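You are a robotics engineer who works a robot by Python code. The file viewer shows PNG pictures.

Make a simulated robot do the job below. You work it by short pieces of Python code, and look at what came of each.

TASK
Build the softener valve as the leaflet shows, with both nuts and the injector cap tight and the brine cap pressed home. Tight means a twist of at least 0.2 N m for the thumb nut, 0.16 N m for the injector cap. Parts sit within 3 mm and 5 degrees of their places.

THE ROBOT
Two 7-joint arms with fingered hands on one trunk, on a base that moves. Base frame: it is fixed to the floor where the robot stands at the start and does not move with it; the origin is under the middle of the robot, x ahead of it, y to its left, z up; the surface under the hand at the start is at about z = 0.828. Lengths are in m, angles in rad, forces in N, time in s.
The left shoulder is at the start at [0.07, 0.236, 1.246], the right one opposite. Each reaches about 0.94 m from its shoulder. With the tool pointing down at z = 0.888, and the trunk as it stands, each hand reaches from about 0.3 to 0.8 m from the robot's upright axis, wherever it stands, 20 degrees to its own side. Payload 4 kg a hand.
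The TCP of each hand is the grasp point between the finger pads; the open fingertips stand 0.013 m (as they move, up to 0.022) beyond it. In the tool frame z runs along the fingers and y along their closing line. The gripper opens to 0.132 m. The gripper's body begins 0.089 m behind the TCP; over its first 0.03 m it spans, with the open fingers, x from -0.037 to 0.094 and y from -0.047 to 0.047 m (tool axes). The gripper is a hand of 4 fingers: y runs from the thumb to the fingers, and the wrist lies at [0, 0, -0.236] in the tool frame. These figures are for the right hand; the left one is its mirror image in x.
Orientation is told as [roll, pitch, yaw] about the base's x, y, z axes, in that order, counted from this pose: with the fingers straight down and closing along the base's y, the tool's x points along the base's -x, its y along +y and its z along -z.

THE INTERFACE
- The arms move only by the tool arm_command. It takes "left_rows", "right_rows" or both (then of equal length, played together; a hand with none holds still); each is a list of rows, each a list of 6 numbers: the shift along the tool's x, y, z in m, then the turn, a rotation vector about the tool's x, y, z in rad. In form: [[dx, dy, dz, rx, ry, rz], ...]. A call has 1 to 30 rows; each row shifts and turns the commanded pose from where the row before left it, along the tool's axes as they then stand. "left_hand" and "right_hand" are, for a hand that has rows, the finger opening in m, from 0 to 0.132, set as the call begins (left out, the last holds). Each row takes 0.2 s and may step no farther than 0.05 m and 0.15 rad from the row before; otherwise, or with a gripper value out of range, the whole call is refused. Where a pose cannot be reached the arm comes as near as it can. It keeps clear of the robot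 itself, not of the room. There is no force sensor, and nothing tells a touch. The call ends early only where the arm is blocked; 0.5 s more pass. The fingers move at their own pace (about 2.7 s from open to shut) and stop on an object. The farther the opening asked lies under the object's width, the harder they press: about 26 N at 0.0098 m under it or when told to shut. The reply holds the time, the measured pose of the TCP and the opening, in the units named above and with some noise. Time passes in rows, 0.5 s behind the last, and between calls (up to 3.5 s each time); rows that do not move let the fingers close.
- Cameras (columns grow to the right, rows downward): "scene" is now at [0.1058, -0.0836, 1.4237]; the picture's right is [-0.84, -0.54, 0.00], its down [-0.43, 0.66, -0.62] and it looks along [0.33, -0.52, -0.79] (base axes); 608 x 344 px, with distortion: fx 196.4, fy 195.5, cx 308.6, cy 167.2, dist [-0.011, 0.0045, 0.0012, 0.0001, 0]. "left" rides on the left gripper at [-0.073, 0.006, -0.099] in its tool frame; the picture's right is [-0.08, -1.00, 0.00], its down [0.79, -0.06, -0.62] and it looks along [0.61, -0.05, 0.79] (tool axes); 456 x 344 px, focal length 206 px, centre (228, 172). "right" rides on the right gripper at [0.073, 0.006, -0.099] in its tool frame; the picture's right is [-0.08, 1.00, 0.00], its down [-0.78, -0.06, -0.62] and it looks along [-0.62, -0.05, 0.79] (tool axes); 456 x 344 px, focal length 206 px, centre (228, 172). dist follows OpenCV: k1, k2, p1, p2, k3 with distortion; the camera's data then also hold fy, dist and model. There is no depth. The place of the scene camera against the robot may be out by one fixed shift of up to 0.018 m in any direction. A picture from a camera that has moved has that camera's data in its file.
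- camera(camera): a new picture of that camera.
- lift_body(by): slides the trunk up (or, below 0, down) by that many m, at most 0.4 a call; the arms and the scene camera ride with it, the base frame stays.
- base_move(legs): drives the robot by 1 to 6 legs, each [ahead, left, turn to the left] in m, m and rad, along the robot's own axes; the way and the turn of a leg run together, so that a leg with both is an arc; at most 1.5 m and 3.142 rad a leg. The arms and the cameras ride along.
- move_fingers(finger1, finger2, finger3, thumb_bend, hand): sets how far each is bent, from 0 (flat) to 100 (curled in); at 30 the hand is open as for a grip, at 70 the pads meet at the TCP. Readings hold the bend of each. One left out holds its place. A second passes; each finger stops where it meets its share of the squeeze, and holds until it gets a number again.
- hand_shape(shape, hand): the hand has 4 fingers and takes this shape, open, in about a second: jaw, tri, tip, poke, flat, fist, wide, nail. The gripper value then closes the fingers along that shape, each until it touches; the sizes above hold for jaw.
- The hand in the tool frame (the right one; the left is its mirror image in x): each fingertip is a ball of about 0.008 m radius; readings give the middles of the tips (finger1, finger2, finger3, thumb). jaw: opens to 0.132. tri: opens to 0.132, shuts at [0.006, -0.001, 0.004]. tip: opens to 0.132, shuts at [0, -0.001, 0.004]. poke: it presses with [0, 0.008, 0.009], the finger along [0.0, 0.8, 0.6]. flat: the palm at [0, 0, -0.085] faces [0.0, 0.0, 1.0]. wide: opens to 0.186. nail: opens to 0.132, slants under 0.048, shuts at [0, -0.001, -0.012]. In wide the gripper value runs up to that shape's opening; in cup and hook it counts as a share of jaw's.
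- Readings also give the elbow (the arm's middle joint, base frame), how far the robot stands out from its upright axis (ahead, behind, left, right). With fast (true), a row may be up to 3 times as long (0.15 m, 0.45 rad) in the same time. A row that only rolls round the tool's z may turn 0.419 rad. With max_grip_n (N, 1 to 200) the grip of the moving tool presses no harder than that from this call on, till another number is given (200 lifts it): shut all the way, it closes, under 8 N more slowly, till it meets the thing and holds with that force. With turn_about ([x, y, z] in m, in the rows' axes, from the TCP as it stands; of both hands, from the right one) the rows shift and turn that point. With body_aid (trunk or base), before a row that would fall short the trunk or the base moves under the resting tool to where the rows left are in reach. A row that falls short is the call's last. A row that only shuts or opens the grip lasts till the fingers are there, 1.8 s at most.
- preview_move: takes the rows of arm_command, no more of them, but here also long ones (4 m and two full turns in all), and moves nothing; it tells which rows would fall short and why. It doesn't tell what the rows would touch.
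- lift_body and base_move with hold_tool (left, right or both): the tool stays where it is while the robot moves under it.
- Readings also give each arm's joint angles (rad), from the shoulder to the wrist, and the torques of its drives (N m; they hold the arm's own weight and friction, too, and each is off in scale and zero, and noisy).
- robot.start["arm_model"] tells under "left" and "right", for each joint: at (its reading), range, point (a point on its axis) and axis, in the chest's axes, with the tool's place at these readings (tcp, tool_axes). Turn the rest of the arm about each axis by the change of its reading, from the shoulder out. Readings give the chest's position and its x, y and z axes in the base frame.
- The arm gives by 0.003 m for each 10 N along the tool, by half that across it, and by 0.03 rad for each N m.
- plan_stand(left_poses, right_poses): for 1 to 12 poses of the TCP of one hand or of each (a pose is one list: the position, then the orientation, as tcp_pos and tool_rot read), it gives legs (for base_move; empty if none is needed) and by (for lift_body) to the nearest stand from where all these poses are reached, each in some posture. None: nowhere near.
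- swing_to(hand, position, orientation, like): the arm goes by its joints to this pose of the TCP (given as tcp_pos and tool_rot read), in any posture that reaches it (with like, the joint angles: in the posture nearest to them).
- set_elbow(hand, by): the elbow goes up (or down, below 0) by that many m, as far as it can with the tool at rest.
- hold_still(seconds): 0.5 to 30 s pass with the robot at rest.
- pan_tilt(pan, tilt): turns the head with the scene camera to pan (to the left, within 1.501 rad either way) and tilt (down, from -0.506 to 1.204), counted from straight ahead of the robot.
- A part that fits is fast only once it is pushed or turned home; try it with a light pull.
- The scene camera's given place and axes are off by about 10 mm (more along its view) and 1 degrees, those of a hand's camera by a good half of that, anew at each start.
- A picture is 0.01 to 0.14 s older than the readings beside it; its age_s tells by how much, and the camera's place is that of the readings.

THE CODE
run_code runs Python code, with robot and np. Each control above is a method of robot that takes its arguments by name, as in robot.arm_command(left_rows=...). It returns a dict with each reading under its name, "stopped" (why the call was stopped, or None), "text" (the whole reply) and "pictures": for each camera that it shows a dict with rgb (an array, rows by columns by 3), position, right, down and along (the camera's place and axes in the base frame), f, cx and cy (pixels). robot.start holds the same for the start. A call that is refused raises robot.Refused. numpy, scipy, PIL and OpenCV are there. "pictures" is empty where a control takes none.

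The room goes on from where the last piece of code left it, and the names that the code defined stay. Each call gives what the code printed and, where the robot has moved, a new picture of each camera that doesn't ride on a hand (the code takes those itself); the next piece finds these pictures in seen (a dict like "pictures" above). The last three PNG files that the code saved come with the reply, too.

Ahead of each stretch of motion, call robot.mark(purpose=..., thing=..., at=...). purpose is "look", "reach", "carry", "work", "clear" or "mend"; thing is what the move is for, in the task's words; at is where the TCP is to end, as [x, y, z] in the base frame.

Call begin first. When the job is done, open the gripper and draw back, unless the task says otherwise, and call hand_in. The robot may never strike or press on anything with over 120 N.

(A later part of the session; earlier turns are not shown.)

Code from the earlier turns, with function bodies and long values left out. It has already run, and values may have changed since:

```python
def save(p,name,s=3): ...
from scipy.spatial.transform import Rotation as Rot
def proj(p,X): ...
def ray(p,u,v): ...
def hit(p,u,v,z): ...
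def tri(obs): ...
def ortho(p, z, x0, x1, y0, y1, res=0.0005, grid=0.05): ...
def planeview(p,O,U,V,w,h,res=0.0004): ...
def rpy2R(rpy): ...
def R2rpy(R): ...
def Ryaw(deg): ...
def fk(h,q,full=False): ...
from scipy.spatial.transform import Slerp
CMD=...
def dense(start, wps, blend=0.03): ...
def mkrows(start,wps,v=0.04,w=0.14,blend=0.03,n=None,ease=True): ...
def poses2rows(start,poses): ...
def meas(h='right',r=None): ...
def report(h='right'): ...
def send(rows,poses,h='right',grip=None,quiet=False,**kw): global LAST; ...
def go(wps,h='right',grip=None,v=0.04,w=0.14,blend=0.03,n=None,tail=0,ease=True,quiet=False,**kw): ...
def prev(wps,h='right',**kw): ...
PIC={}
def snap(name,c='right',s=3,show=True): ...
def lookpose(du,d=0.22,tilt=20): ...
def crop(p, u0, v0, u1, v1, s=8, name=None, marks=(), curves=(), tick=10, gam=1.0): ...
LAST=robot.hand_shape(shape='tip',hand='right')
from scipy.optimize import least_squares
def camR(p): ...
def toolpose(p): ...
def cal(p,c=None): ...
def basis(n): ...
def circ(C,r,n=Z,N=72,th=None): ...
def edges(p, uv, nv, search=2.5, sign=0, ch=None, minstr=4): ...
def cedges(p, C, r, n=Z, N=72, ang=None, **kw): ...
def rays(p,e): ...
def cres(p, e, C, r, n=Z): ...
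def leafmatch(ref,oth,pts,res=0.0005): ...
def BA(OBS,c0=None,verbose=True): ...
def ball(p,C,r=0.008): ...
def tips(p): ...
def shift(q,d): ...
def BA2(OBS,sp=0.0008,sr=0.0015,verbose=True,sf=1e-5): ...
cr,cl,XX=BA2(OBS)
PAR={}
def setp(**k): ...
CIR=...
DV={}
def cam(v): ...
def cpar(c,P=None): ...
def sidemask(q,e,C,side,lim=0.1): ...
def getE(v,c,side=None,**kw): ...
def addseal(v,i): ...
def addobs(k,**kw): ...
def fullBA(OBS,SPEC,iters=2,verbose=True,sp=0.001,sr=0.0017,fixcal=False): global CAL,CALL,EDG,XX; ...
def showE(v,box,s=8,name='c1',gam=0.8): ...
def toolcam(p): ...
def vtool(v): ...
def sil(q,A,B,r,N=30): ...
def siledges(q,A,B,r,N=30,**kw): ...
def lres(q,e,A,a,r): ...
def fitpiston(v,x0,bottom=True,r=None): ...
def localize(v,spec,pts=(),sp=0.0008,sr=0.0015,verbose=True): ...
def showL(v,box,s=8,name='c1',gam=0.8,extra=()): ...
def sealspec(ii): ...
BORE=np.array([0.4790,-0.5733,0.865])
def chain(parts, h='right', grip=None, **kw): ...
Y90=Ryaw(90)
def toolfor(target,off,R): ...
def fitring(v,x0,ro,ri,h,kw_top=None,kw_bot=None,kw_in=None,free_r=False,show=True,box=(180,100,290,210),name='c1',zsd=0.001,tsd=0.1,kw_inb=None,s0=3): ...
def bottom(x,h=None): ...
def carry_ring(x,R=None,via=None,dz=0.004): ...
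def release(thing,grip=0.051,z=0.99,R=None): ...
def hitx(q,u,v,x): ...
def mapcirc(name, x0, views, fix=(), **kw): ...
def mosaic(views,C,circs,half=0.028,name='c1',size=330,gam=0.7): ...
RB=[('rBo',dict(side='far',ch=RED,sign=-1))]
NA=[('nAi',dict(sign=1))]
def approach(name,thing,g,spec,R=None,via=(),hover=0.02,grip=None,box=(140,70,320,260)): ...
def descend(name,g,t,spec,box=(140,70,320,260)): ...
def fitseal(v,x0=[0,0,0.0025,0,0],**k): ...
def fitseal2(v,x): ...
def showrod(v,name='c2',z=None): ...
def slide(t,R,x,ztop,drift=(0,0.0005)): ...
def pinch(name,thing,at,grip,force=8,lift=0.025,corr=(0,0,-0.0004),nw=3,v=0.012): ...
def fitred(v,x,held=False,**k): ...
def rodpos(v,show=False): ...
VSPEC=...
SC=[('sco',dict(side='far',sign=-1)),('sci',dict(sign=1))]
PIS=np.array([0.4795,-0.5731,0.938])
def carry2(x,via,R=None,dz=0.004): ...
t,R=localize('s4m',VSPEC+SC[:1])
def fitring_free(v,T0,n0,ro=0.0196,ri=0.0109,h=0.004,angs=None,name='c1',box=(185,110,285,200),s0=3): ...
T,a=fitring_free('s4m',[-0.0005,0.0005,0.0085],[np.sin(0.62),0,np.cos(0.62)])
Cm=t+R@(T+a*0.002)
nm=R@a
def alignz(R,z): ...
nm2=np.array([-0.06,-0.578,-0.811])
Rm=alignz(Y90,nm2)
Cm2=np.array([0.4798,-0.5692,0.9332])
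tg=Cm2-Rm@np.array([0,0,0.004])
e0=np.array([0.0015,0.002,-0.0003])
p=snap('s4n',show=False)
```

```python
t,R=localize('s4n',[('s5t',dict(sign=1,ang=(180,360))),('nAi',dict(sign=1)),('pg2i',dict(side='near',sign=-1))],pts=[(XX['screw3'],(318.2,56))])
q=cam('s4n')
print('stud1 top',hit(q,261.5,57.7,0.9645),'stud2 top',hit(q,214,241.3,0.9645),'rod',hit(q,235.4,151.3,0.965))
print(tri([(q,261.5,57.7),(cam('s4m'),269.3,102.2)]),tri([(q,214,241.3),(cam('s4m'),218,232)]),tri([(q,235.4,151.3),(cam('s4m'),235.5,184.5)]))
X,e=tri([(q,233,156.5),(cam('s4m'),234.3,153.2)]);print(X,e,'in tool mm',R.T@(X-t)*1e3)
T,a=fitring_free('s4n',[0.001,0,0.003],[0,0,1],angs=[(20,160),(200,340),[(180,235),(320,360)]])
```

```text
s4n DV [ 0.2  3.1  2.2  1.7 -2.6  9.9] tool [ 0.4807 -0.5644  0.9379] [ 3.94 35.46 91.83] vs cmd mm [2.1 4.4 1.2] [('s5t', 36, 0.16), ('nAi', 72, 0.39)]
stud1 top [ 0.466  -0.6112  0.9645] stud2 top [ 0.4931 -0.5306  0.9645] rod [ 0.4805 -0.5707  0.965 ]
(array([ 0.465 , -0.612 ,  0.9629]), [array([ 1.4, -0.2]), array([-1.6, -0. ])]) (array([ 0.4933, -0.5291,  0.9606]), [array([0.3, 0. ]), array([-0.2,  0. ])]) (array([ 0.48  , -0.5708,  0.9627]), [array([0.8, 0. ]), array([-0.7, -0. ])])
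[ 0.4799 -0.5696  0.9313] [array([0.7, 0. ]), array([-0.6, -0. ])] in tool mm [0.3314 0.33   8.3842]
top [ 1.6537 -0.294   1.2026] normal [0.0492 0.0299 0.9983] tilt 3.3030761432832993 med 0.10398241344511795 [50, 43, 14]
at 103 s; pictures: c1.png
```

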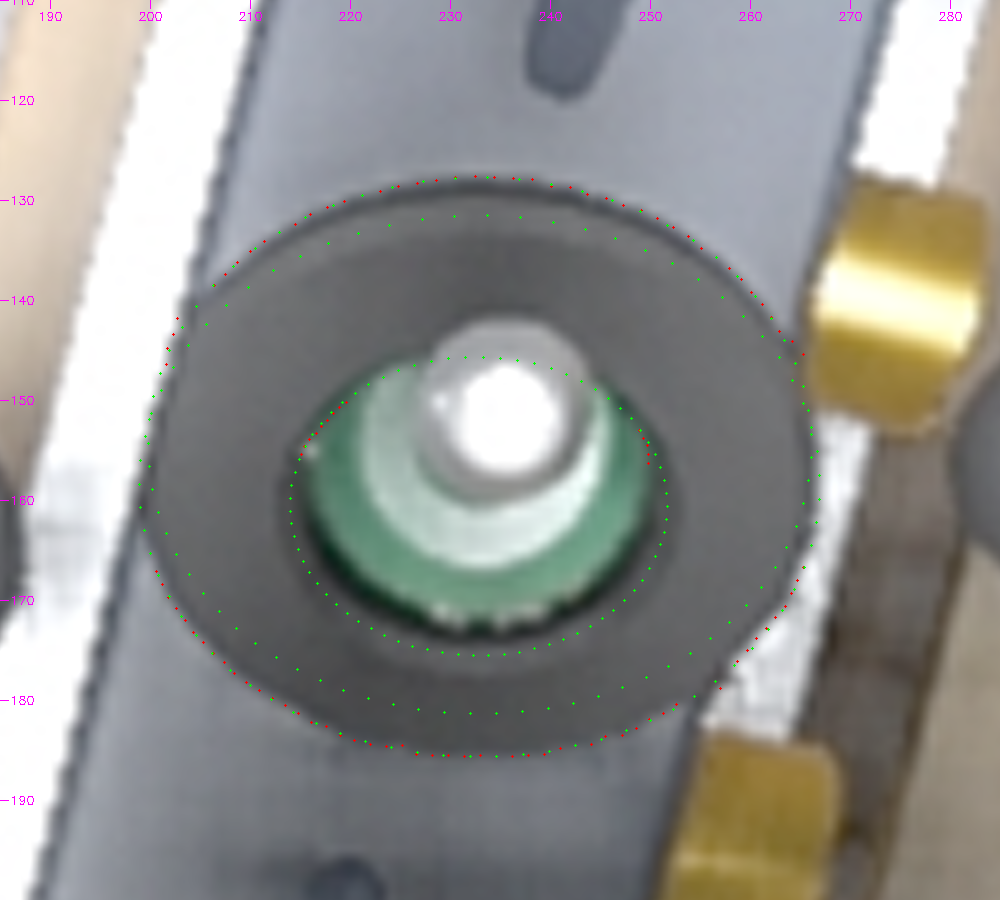

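```python
ST1=np.array([0.4646,-0.613,0.9645]);ST2=np.array([0.4929,-0.5333,0.9645])
DV['s4n']=np.zeros(6);q=cam('s4n')
print([proj(q,x) for x in(ST1,ST2,XX['screw3'],XX['plate1'],np.r_[PAR['s5x'],PAR['s5y'],0.84],np.array(CIR['pg2i'][:3]))])
crop(PIC['s4n'],200,30,456,330,4,'c2',gam=0.7,curves=[proj(q,circ(ST1,0.003)),proj(q,circ(ST2,0.003)),proj(q,circ(*cpar('s5t'))),proj(q,circ(*cpar('nAi'))),proj(q,circ(XX['screw3'],0.004)),proj(q,circ(XX['plate1'],0.004))])
t,R=localize('s4n',[('s5t',dict(sign=1,ang=(0,180)))],pts=[(XX['screw3'],(318.2,56)),(ST1,(261.5,57.7)),(ST2,(214,241.3)),(XX['plate1'],(231.2,281.7))])
q=cam('s4n')
X,e=tri([(q,233,156.5),(cam('s4m'),234.3,153.2)]);print(X,e,'in tool mm',R.T@(X-t)*1e3);print('rod',hit(q,235.4,151.3,0.965))
```

```text
[array([263.5369,  58.1753]), array([214.1033, 244.5977]), array([318.2842,  56.9628]), array([229.5476, 283.0237]), array([280.286 , 300.1096]), array([367.6909, 206.4187])]
s4n DV [-0.3  0.8  1.4  1.6 -0.5 -0.1] tool [ 0.4799 -0.5668  0.9372] [ 4.09 35.46 91.34] vs cmd mm [1.3 2.1 0.4] [('s5t', 36, 0.1)]
[ 0.4796 -0.5718  0.9348] [array([ 0.1, -0. ]), array([-0.1, -0. ])] in tool mm [2.6727 0.0806 4.829 ]
rod [ 0.4797 -0.573   0.965 ]
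at 103 s; pictures: c2.png
```

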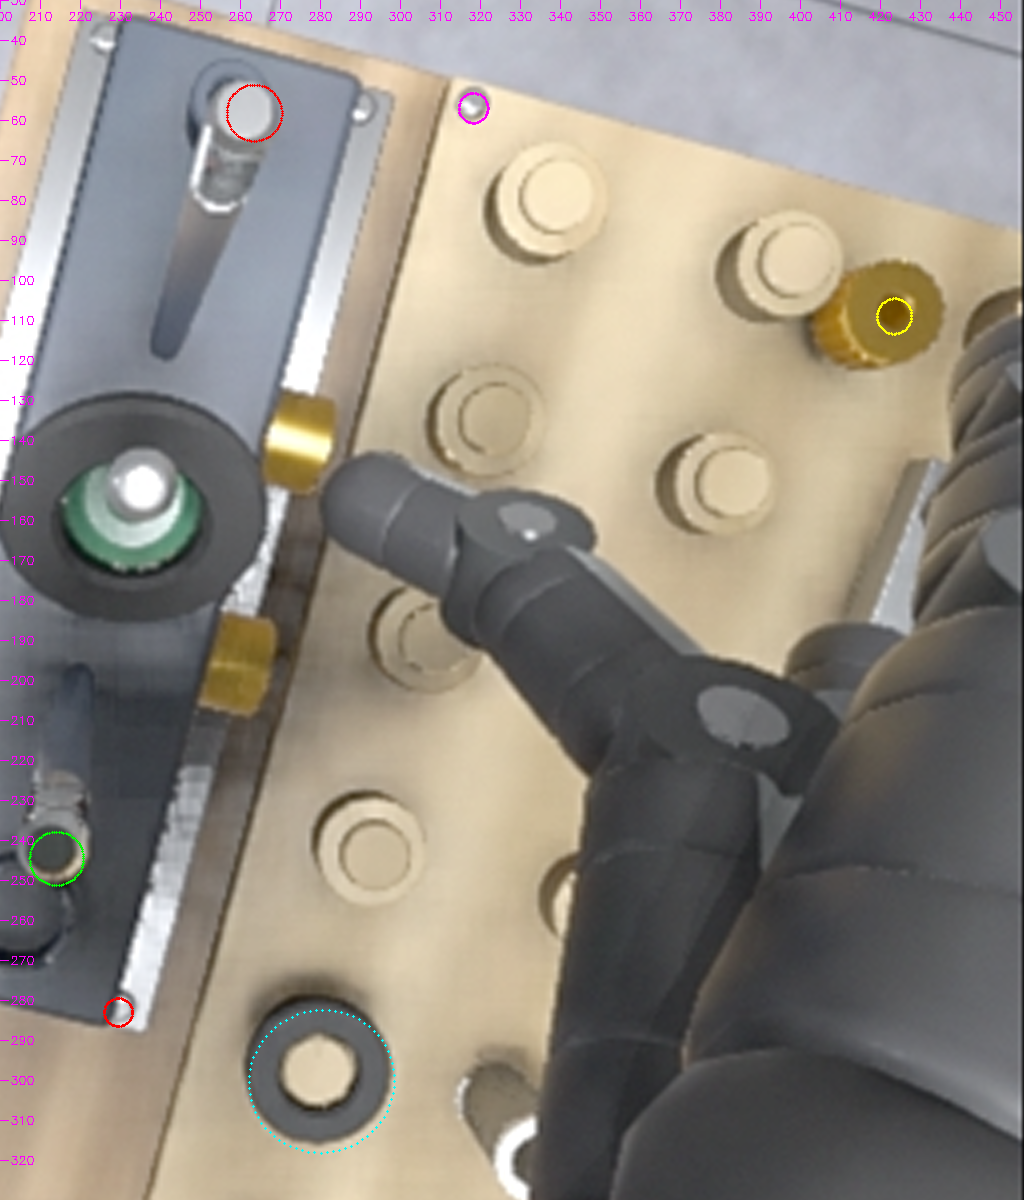

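```python
c=CMD['right'][0]+Rm@np.array([0.0018,0,0.0])
chain([([(c,Rm)],),('wait',4)],grip=0.028,max_grip_n=6)
p=snap('s4o',show=False);print(LAST['right_fingertips'])
T,a=fitring_free('s4o',[0.0,0,0.002],[0,0,1],angs=[(20,160),(200,340),[(180,235),(320,360)]])
```

```text
t 104.3 stop None tcp [ 0.4803 -0.5711  0.9373] rpy [ 4.  35.4 91.4] err mm [ 1.7 -0.8 -0.5] rot err [-0.   -0.18  0.16] w 0.0372
   q [-0.899, 2.433, 0.269, 1.751, -1.194, -0.03, -0.785] tau [16.68, 6.83, 4.98, -3.75, -1.11, -0.38, -0.12] elbow [0.2984, -0.4571, 1.3877] bend [16.0, 59.0, 16.0, 59.0]
[[0.0231, 0.0878, -0.0004], [0.0001, 0.0253, 0.005], [-0.0233, 0.0889, -0.0011], [0.0002, -0.0276, 0.0031]]
top [ 0.0462  0.1654 -0.2697] normal [ 0.051  -0.0041  0.9987] tilt 2.9315109583794983 med 0.11458902161097105 [50, 41, 10]
at 104 s; pictures: scene, c1.png
```

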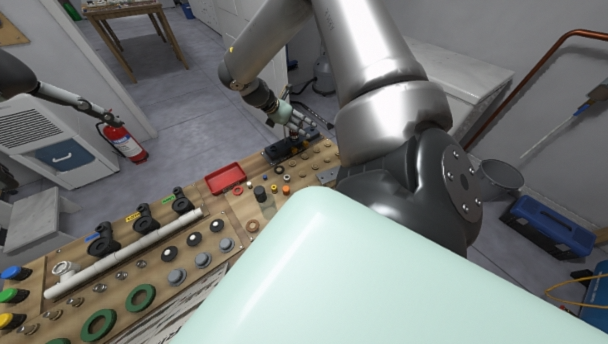

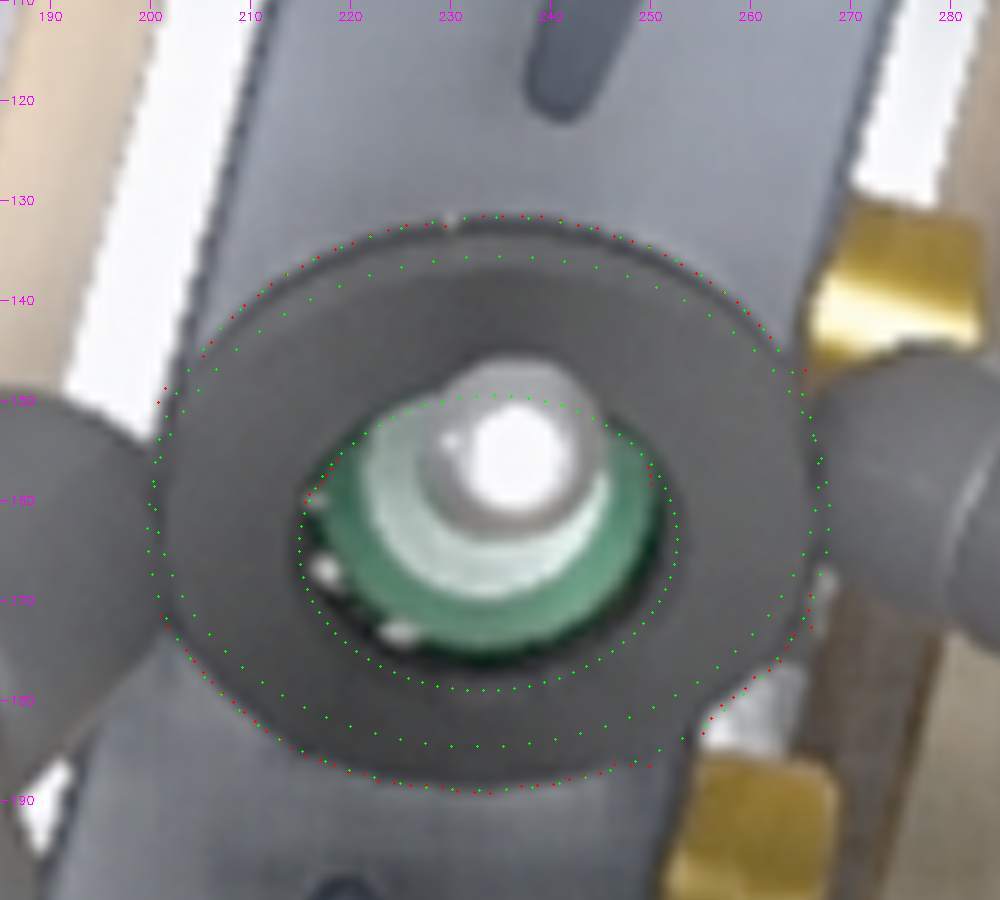

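```python
off=np.array([0,0,0.0018]);c0=CMD['right'][0]+Rm@off
Rh=Rot.from_matrix([Rm,Y90]);Rs=Slerp([0,1],Rh)([0.15,0.55]).as_matrix()
wp=[(c0+[0,-0.0003,0.005]-Rs[0]@off,Rs[0]),(c0+[0,-0.001,0.009]-Rs[1]@off,Rs[1]),(c0+[0,-0.0017,0.0105]-Y90@off,Y90)]
go(wp,w=0.07,v=0.004,blend=0)
p=snap('s4p',show=False)
t,R=localize('s4p',VSPEC+SC[:1])
xs=fitseal2('s4p',[0,0,0.0,0,0])
print('ring bottom',(t+R@bottom(xs)-PIS)*1e3)
```

```text
t 106.7 stop None tcp [ 0.4797 -0.5728  0.9471] rpy [ 0.2 -0.2 90.1] err mm [ 1.2  0.3 -1.5] rot err [0.17 0.23 0.07] w 0.0369
   q [-0.661, 2.105, 0.209, 1.527, -1.061, 0.435, -1.265] tau [13.14, 13.37, 7.61, -4.43, -0.21, 0.06, -0.1] elbow [0.2062, -0.5291, 1.3689] bend [24.0, 59.0, 24.0, 59.0]
s4p DV [ 0.2  1.6 -0.4  1.3 -1.7  0.3] tool [ 0.4793 -0.572   0.9473] [ 0.05 -0.1  90.16] vs cmd mm [ 0.9  1.1 -1.3] [('s5t', 33, 0.1), ('pg2o', 34, 0.09), ('pg2i', 34, 0.1), ('rBo', 33, 0.1), ('sco', 33, 0.1)]
s4p held top [-0.59  0.15  1.31] tilt deg [ 0.7 -0.9] ro,ri,h [19.6  10.86  3.47] n [18, 24, 16, 16] med 0.17
ring bottom [-0.2677  1.6562  4.5157]
at 107 s; pictures: scene, c1.png
```

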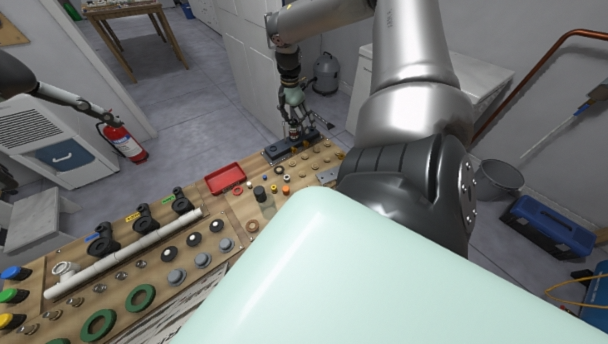

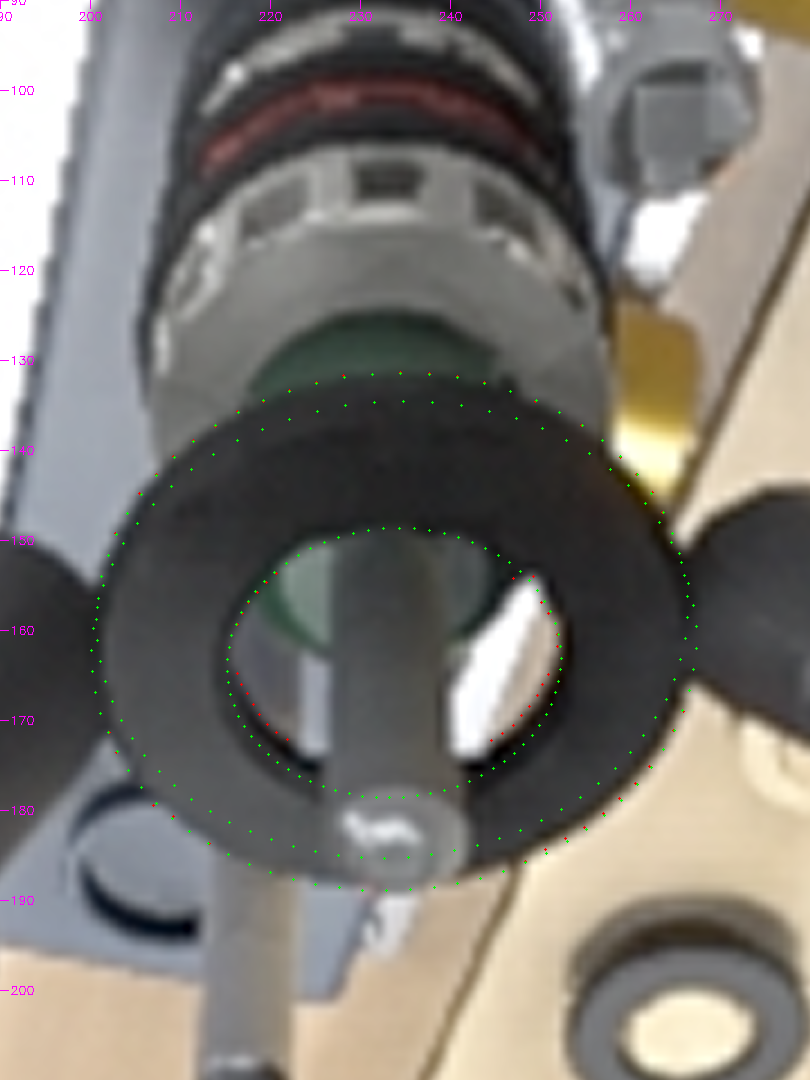

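```python
robot.mark(purpose='carry',thing='seal 4',at=[0.4795,-0.5733,0.924])
b=t+R@bottom(xs);c=CMD['right'][0]+np.r_[PIS[:2]-b[:2],0]
go([(c+[0,0,-0.001],Y90),(c+[0,0,0.9190-b[2]],Y90)],v=0.006,blend=0)
p=snap('s4e',show=False)
t,R=localize('s4e',sealspec([5])+RB+SC[:1])
crop(p,170,90,300,230,7,'c1',gam=0.6)
```

```text
t 108.4 stop None tcp [ 0.4781 -0.5743  0.9251] rpy [ 0.2 -0.2 90.1] err mm [-0.6  0.4 -0. ] rot err [0.17 0.23 0.07] w 0.0369
   q [-0.723, 2.1, 0.218, 1.518, -1.012, 0.415, -1.251] tau [14.29, 12.09, 7.09, -3.6, 0.01, -0.03, -0.14] elbow [0.2137, -0.5313, 1.3624] bend [24.0, 59.0, 24.0, 59.0]
s4e DV [ 1.  -0.   0.1  1.3 -1.8 -0.4] tool [ 0.4804 -0.5732  0.9254] [ 0.14 -0.06 90.15] vs cmd mm [1.6 1.6 0.3] [('s5t', 33, 0.09), ('rBo', 34, 0.11), ('sco', 34, 0.11)]
at 108 s; pictures: scene, c1.png
```

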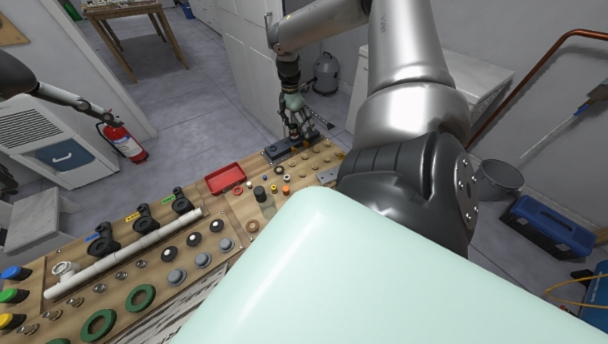

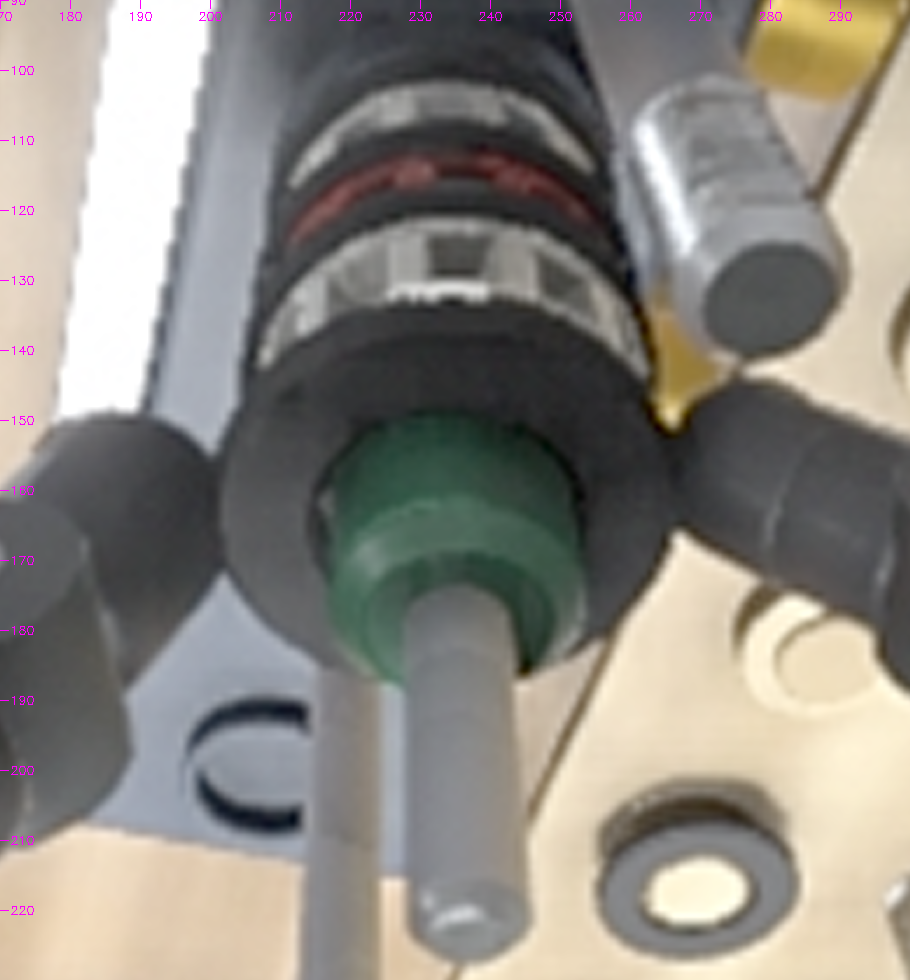

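```python
release('seal 4',grip=0.047)
p=snap('s4g',show=False)
t,R=localize('s4g',VSPEC+NA+SC[:1]);q=cam('s4g')
crop(p,190,55,280,160,6,'c2',gam=0.7,curves=[proj(q,circ(np.r_[PIS[:2],0.923],0.0195)),proj(q,circ(np.r_[PIS[:2],0.965],0.003))])
crop(PIC['s2d'],150,215,300,300,8,'c1');crop(PIC['r0'],275,95,365,175,10,'c3')
```

```text
t 110.5 stop None tcp [ 0.4793 -0.5736  0.9909] rpy [ 0.2 -0.2 90.1] err mm [0.6 1.1 0.9] rot err [0.17 0.23 0.07] w 0.0463
   q [-0.572, 2.121, 0.209, 1.524, -1.155, 0.473, -1.3] tau [12.86, 14.03, 7.11, -4.45, -0.14, 0.12, -0.07] elbow [0.1986, -0.5263, 1.3853] bend [3.0, 56.0, 2.0, 56.0]
s4g DV [ 1.6 -0.   1.1 -1.3 -0.  -0.7] tool [ 0.4796 -0.5721  0.9897] [ 0.18 -0.1  90.19] vs cmd mm [ 0.9  2.6 -0.3] [('s5t', 33, 0.11), ('pg2o', 34, 0.21), ('pg2i', 34, 0.1), ('rBo', 34, 0.1), ('nAi', 72, 0.3), ('sco', 33, 0.21)]
at 110 s; pictures: scene, c2.png, c1.png, c3.png
```

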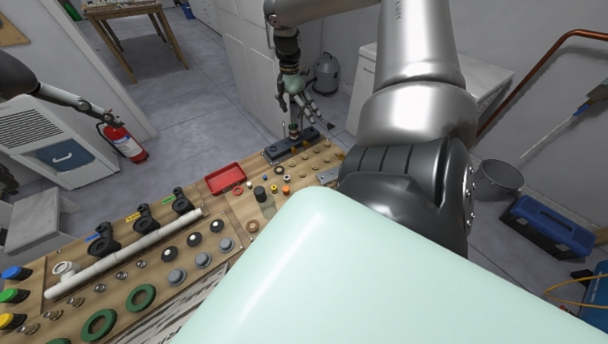

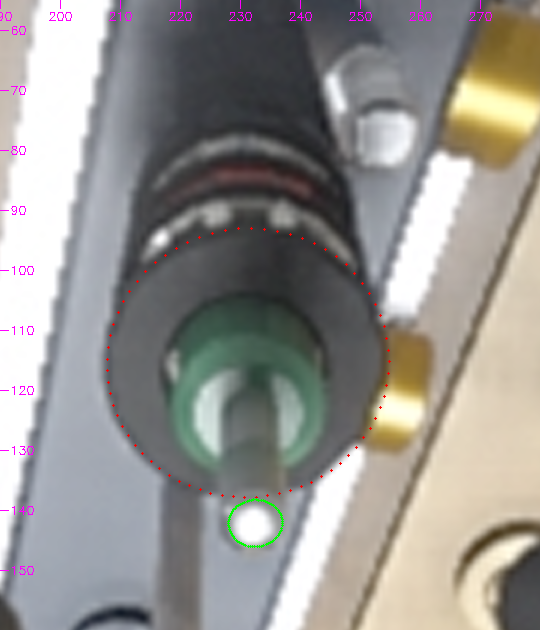

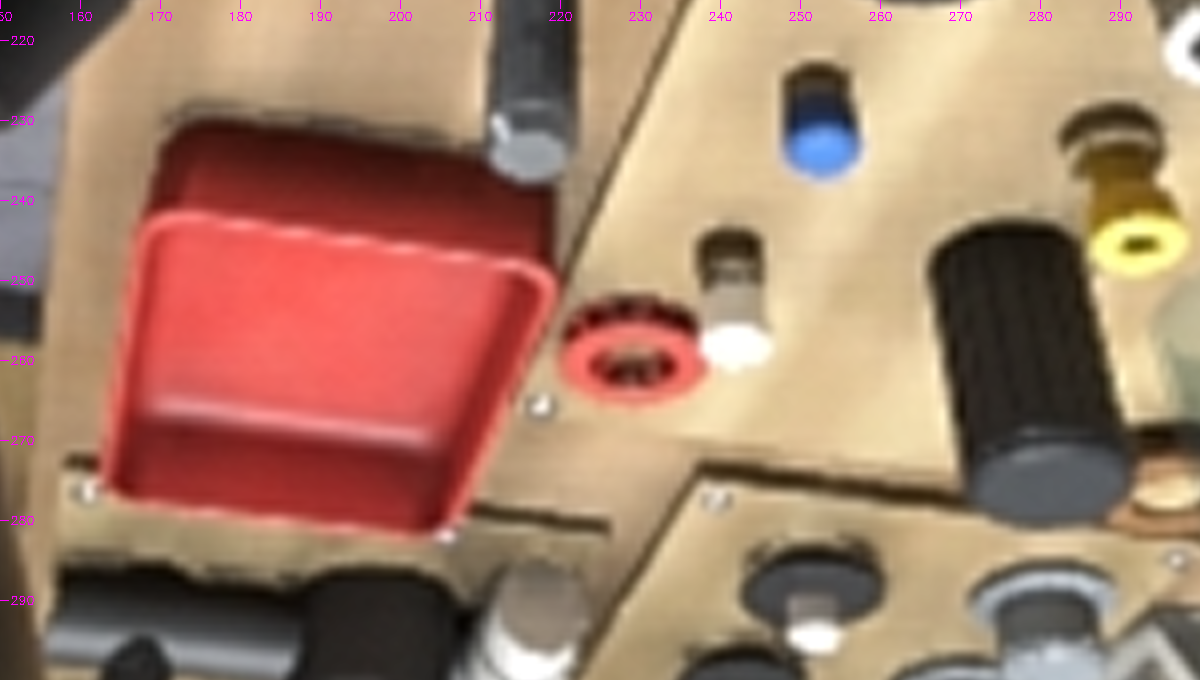

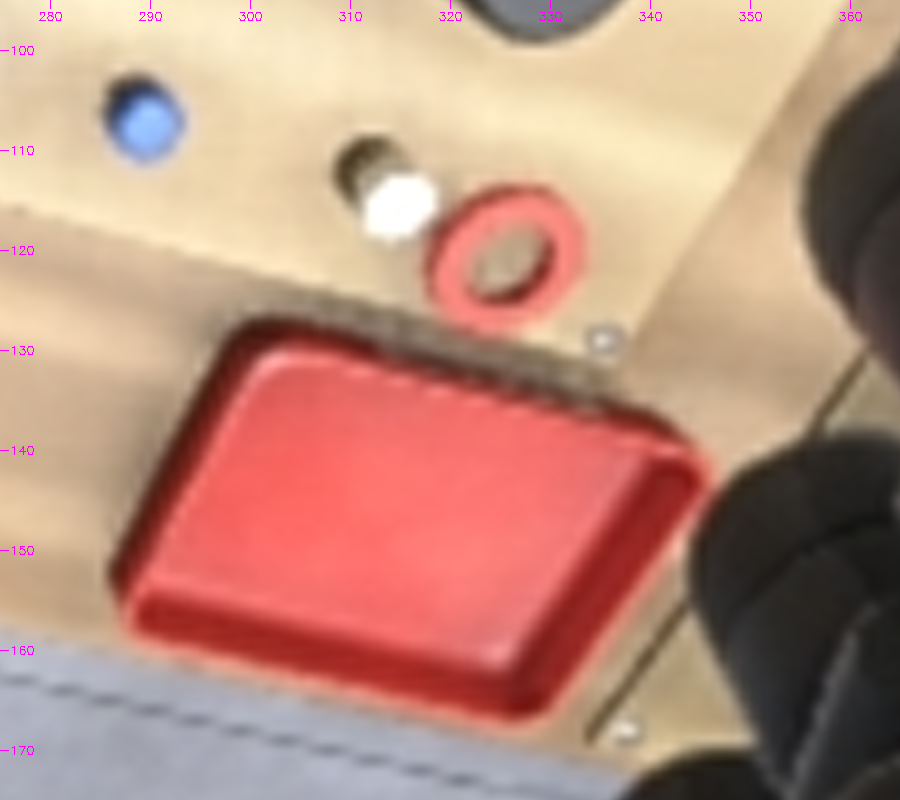

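```python
U=np.array([0.334,0.9426,0]);W=np.array([0.9426,-0.334,0])
TA,e=tri([(cam('s2d'),218.3,249.7),(cam('r0'),301.7,130.7)]);print(TA,e,TA@W,TA@U)
TB,e=tri([(cam('s2d'),206.3,281),(cam('r0'),345.3,141.7)]);print(TB,e,TB@W,TB@U)
BLU=[-1,0,1]
x=tri([(cam('r0'),289.6,107.4),(cam('s2d'),252.7,233.3),(cam('s4a'),199.2,250.5)])[0]
mapcirc('nzT',[*x,0.0065],['r0','s2d','s4a','s4d','s1e','s4e','s3a'],side='far',ch=BLU,sign=-1)
mapcirc('stT',[0.4778,-0.3045,0.852,0.007],['r0','s2d','s4a','s4d','s1e','s4e','p7'],side='far',sign=-1)
def handcaps(w,idle=1):
    h=w/2;k=(w-0.05)
    th=[((0,-h-0.009,0.004),0.009),((0,-0.041-k*0.42,-0.016),0.012),((0,-0.053-k*0.3,-0.047),0.0135),((0,-0.033,-0.10),0.014)]
    f2=[((0,h+0.008,0.005),0.008),((0,0.046+k*0.42,-0.013),0.0095),((0,0.052+k*0.25,-0.047),0.011),((0,0.033,-0.095),0.011)]
    ch=[th,f2];s=idle/25
    for x in(0.023,-0.023):
        ch.append([((x,0.103-0.024*s,-0.012+0.0155*s),0.008),((x,0.088-0.008*s,-0.028+0.008*s),0.0095),((x,0.066-0.001*s,-0.053),0.011),((x,0.033,-0.095),0.011)])
    P=[];Rr=[];I=[]
    for i,c in enumerate(ch):
        for (a,ra),(b,rb) in zip(c[:-1],c[1:]):
            for u in np.linspace(0,1,9): P.append(np.array(a)*(1-u)+np.array(b)*u);Rr.append(ra*(1-u)+rb*u);I.append(i)
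    for x in np.linspace(-0.027,0.084,8):
        for y in np.linspace(-0.037,0.037,6): P.append([x,y,-0.099]);Rr.append(0.01);I.append(4)
    return np.array(P),np.array(Rr),np.array(I)
def dcyl(P,c,r,z1,z0=0.8):
    dr=np.linalg.norm(P[:,:2]-np.asarray(c)[:2],axis=1)-r;dz=np.maximum(P[:,2]-z1,z0-P[:,2])
    return np.where((dr>0)|(dz>0),np.hypot(np.maximum(dr,0),np.maximum(dz,0)),np.maximum(dr,dz))
def dbox(P,u0,u1,w0,w1,z1,z0=0.8,U_=None,W_=None):
    u=P@(U if U_ is None else U_);w=P@(W if W_ is None else W_)
    d=np.stack([np.maximum(u0-u,u-u1),np.maximum(w0-w,w-w1),np.maximum(z0-P[:,2],P[:,2]-z1)],1)
    return np.linalg.norm(np.maximum(d,0),axis=1)+np.minimum(d.max(1),0)
ub,wb=BORE@U,BORE@W;print('bore u,w',ub,wb)
def dleaf(P):
    d=(P@W-0.3686)*0.875+(P[:,2]-0.826)*0.485;u=P@U
    return np.where((u>-0.47)&(u<0.5)&(P[:,2]<1.1),d,1)
OBST={'tray':lambda P:dbox(P,TA@U-0.002,TB@U+0.002,min(TA@W,TB@W)-0.002,0.69,TA[2]),
'stem':lambda P:dcyl(P,CIR['stT'],0.007,0.8525),'nozzle':lambda P:dcyl(P,CIR['nzT'],0.007,0.8445),
'black':lambda P:dcyl(P,CIR['bkT'],0.018,0.881),'throat':lambda P:dcyl(P,CIR['thi'],0.009,0.855),'screen':lambda P:dcyl(P,CIR['sco'],0.0112,0.8535),
'orange':lambda P:dcyl(P,CIR['orT'],0.0125,0.857),'nutB':lambda P:dcyl(P,CIR['nBo'],0.0135,0.841),'nutA':lambda P:dcyl(P,cpar('nAo')[0],0.0135,0.841),
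'sleeve':lambda P:dcyl(P,[0.35,-0.26],0.025,0.903),'brown':lambda P:dcyl(P,[0.368,-0.2],0.02,0.84),
'body':lambda P:dbox(P,ub-0.128,ub+0.128,wb-0.031,wb+0.031,0.857),'stud1':lambda P:dcyl(P,ST1,0.004,0.965),'stud2':lambda P:dcyl(P,ST2,0.004,0.965),
'stack':lambda P:dcyl(P,PIS,0.02,0.938),'leaflet':dleaf}
def clear(t,R,w,idle=1,skip=(),top=4):
    P,Rr,I=handcaps(w,idle);P=t+P@R.T;out=[]
    for k,f in OBST.items():
        if k in skip: continue
        d=f(P)-Rr;out.append((round(float(d.min()*1e3),1),k,['th','f2','f1','f3','palm'][I[d.argmin()]]))
    return sorted(out)[:top]
g=np.r_[CIR['rBo'][:2],0.840]
for y in[160,165,170,175,180,185,-20,-10,0,5]: print(y,clear(g,Ryaw(y),0.045),clear(g,Ryaw(y),0.034,15,top=2))
```

```text
[ 0.5165 -0.3279  0.8483] [array([ 0.2, -0.1]), array([0. , 0.2])] 0.5963873515832074 -0.13655097189784213
[ 0.5543 -0.2145  0.8481] [array([-0.5,  0.4]), array([-0.1, -0.5])] 0.5941238146531692 -0.017039603894092214
nzT [ 0.4581 -0.3616  0.8454  0.0067] [('r0', 34, 0.12), ('s2d', 34, 0.09), ('s4a', 34, 0.09), ('s4d', 34, 0.1), ('s1e', 33, 0.11), ('s4e', 34, 0.1), ('s3a', 34, 0.11)]
stT [ 0.4779 -0.3043  0.8531  0.0077] [('r0', 34, 0.09), ('s2d', 33, 0.11), ('s4a', 32, 0.28), ('s4d', 33, 0.11), ('s1e', 34, 0.21), ('s4e', 33, 0.1), ('p7', 34, 0.1)]
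bore u,w -0.38040658000000005 0.6429876
160 [(-5.3, 'stem', 'f2'), (1.1, 'nozzle', 'f3'), (17.2, 'tray', 'th'), (25.7, 'black', 'f3')] [(-5.0, 'stem', 'f2'), (4.3, 'nozzle', 'f3')]
165 [(-1.6, 'stem', 'f2'), (-1.1, 'nozzle', 'f3'), (16.1, 'tray', 'f2'), (31.6, 'black', 'f3')] [(-1.7, 'stem', 'f2'), (-1.3, 'nozzle', 'f3')]
170 [(-1.1, 'nozzle', 'f3'), (2.0, 'stem', 'f2'), (12.4, 'tray', 'f2'), (37.4, 'black', 'f3')] [(-3.0, 'nozzle', 'f3'), (1.7, 'stem', 'f2')]
175 [(2.1, 'nozzle', 'f3'), (5.6, 'stem', 'f2'), (8.7, 'tray', 'f2'), (43.0, 'black', 'f3')] [(0.7, 'nozzle', 'f3'), (5.1, 'stem', 'f2')]
180 [(5.2, 'tray', 'f2'), (9.1, 'stem', 'f2'), (9.7, 'nozzle', 'f3'), (48.3, 'black', 'f3')] [(6.7, 'tray', 'f2'), (7.2, 'nozzle', 'f3')]
185 [(1.9, 'tray', 'f2'), (12.3, 'stem', 'f2'), (18.0, 'nozzle', 'f3'), (53.3, 'black', 'f3')] [(3.7, 'tray', 'f2'), (11.8, 'stem', 'f2')]
-20 [(-6.7, 'stem', 'th'), (17.1, 'tray', 'f3'), (42.2, 'sleeve', 'palm'), (43.1, 'black', 'th')] [(-4.5, 'stem', 'th'), (8.4, 'tray', 'f3')]
-10 [(-0.3, 'stem', 'th'), (11.3, 'tray', 'th'), (46.1, 'sleeve', 'palm'), (47.6, 'nozzle', 'th')] [(0.5, 'stem', 'th'), (12.1, 'tray', 'th')]
0 [(5.1, 'tray', 'th'), (6.3, 'stem', 'th'), (46.7, 'sleeve', 'palm'), (48.0, 'black', 'palm')] [(6.2, 'stem', 'th'), (6.7, 'tray', 'th')]
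5 [(2.3, 'tray', 'th'), (9.6, 'stem', 'th'), (45.7, 'sleeve', 'palm'), (48.0, 'black', 'palm')] [(4.1, 'tray', 'th'), (9.2, 'stem', 'th')]
at 110 s; pictures: none, as the robot has not moved
```

```python
Y178=Ryaw(178)
ST=[('stT',dict(side='far',sign=-1))];NZ=[('nzT',dict(side='far',ch=BLU,sign=-1))];BK=[('bkT',dict(side='far',sign=1))]
g=np.r_[CIR['rBo'][:2],0.8402];spec=RB+ST+BK
t=approach('r2','red spacer 2',g,spec,R=Y178,via=[(np.array([0.495,-0.42,0.985]),Ryaw(132))],grip=0.045,hover=0.03)
save(PIC['r2a'],'c2.png')
```

```text
t 113.7 stop None tcp [ 0.5007 -0.2687  0.8709] rpy [ -0.1   0.2 178.1] err mm [-0.8  0.6  1.2] rot err [ 0.11 -0.18  0.13] w 0.0447
   q [-1.059, 2.519, 0.597, 1.908, -0.829, 0.187, -1.957] tau [17.79, 2.39, 6.94, -1.92, -0.17, 0.03, -0.16] elbow [0.3394, -0.4242, 1.3671] bend [1.0, 56.0, 2.0, 56.0]
r2a DV [ 0.7  0.4  0.6 -0.   0.5  1.7] tool [ 0.5024 -0.2673  0.8709] [ -0.25   0.07 178.19] vs cmd mm [0.9 1.9 1.2] [('rBo', 34, 0.23), ('stT', 21, 0.63), ('bkT', 31, 0.61)]
hover off [-0.3  0.9 30.7]
at 114 s; pictures: scene, c1.png, c2.png
```

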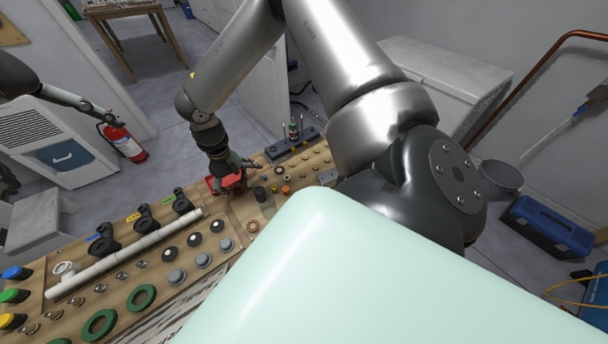

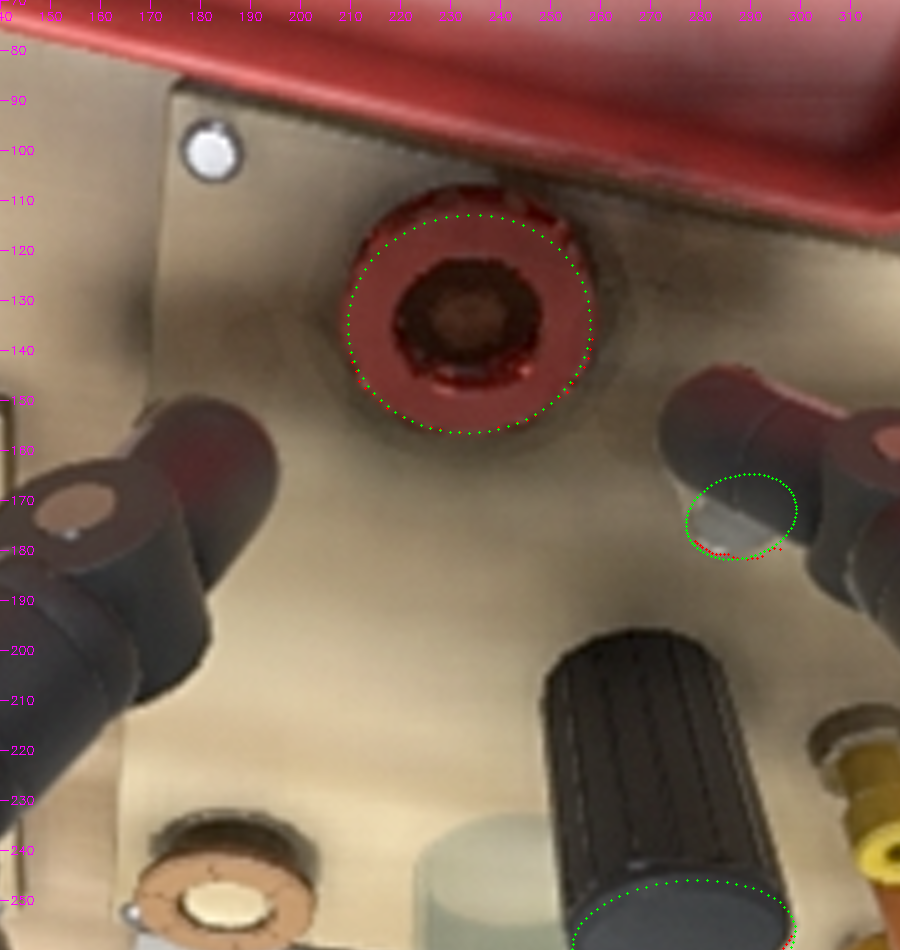

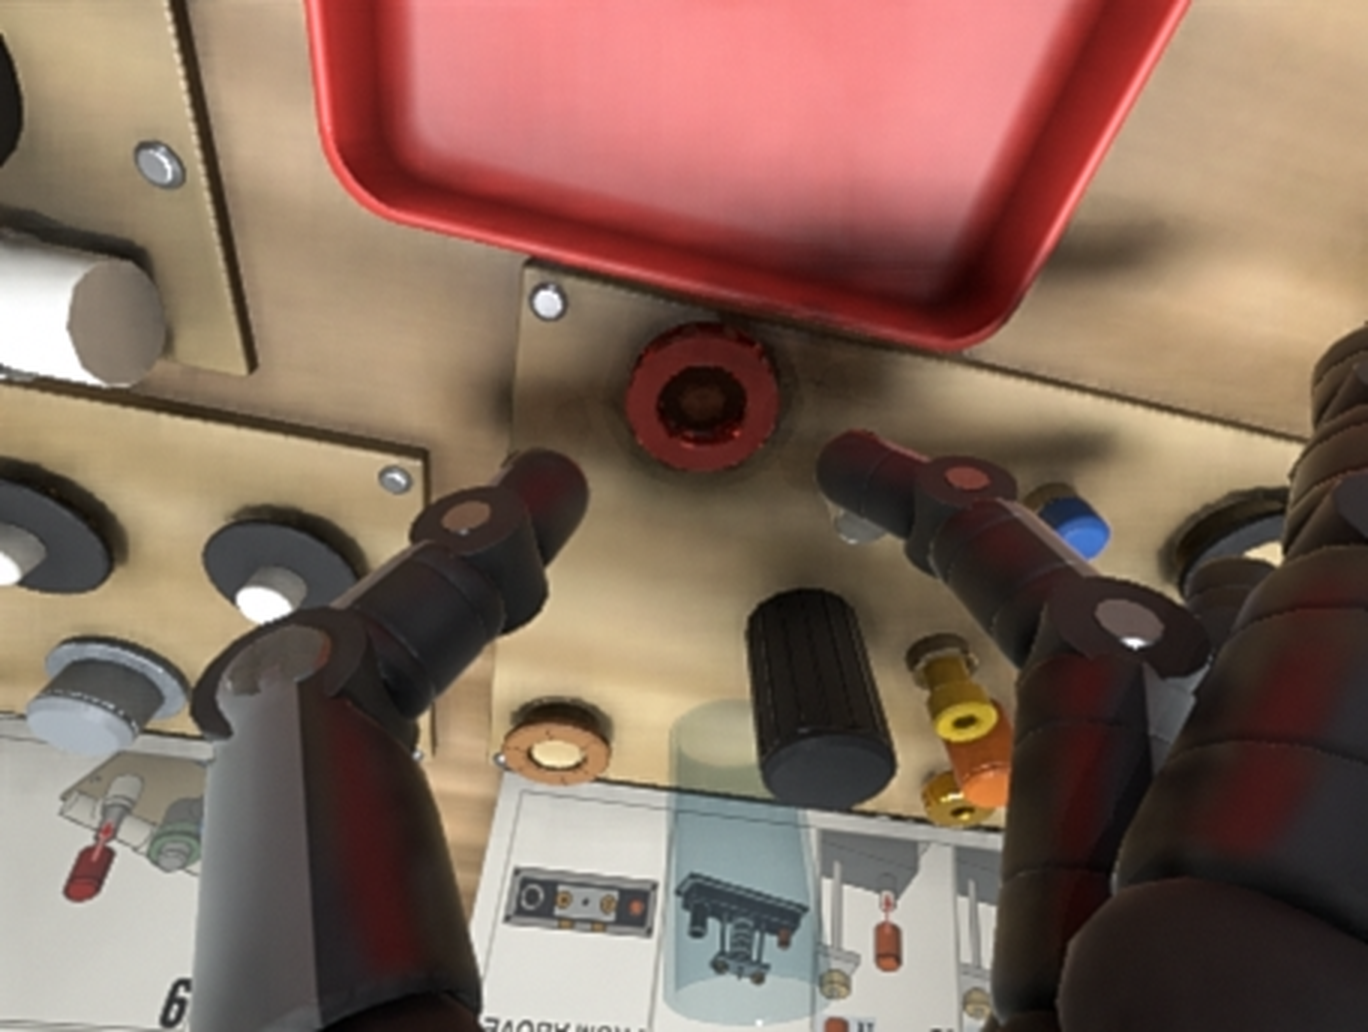

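```python
CIR['rBo']=(0.5027,-0.2683,0.8368,0.0178)
spec=RB+NZ+[('thi',dict(sign=1))]
t,R=localize('r2a',spec,pts=[(XX['screw1'],(182.5,100.6))])
t=descend('r2',g-[0,0,0.001],t,RB+[('thi',dict(sign=1))])
print(LAST['right_fingertips'])
save(PIC['r2b'],'c1.png')
```

```text
r2a DV [-0.4  0.3 -0.1  1.   0.5  2.9] tool [ 0.5013 -0.2675  0.8703] [ -0.31   0.07 178.25] vs cmd mm [-0.2  1.8  0.6] [('rBo', 34, 0.1), ('nzT', 20, 0.1), ('thi', 72, 0.2)]
t 114.9 stop None tcp [ 0.5027 -0.2694  0.8438] rpy [ -0.1   0.  178. ] err mm [-0.2  0.7  5.2] rot err [ 0.06 -0.   -0.04] w 0.0457
   q [-1.131, 2.541, 0.583, 1.861, -0.785, 0.154, -1.965] tau [15.24, 2.44, 5.23, -1.98, 0.38, -0.17, -0.13] elbow [0.3489, -0.4187, 1.347] bend [1.0, 57.0, 2.0, 56.0]
r2b DV [-0.7  1.5  0.7  1.8 -0.3  7.1] tool [ 0.5037 -0.2682  0.8416] [ -0.11   0.27 178.44] vs cmd mm [0.7 1.9 3. ] [('rBo', 34, 0.2), ('thi', 63, 0.13)]
grasp off [0.9 0.1 2.4]
[[0.0231, 0.1016, -0.0115], [0.0002, 0.0304, 0.0054], [-0.0228, 0.1028, -0.012], [-0.0003, -0.0325, 0.0029]]
at 115 s; pictures: scene, c2.png, c1.png
```

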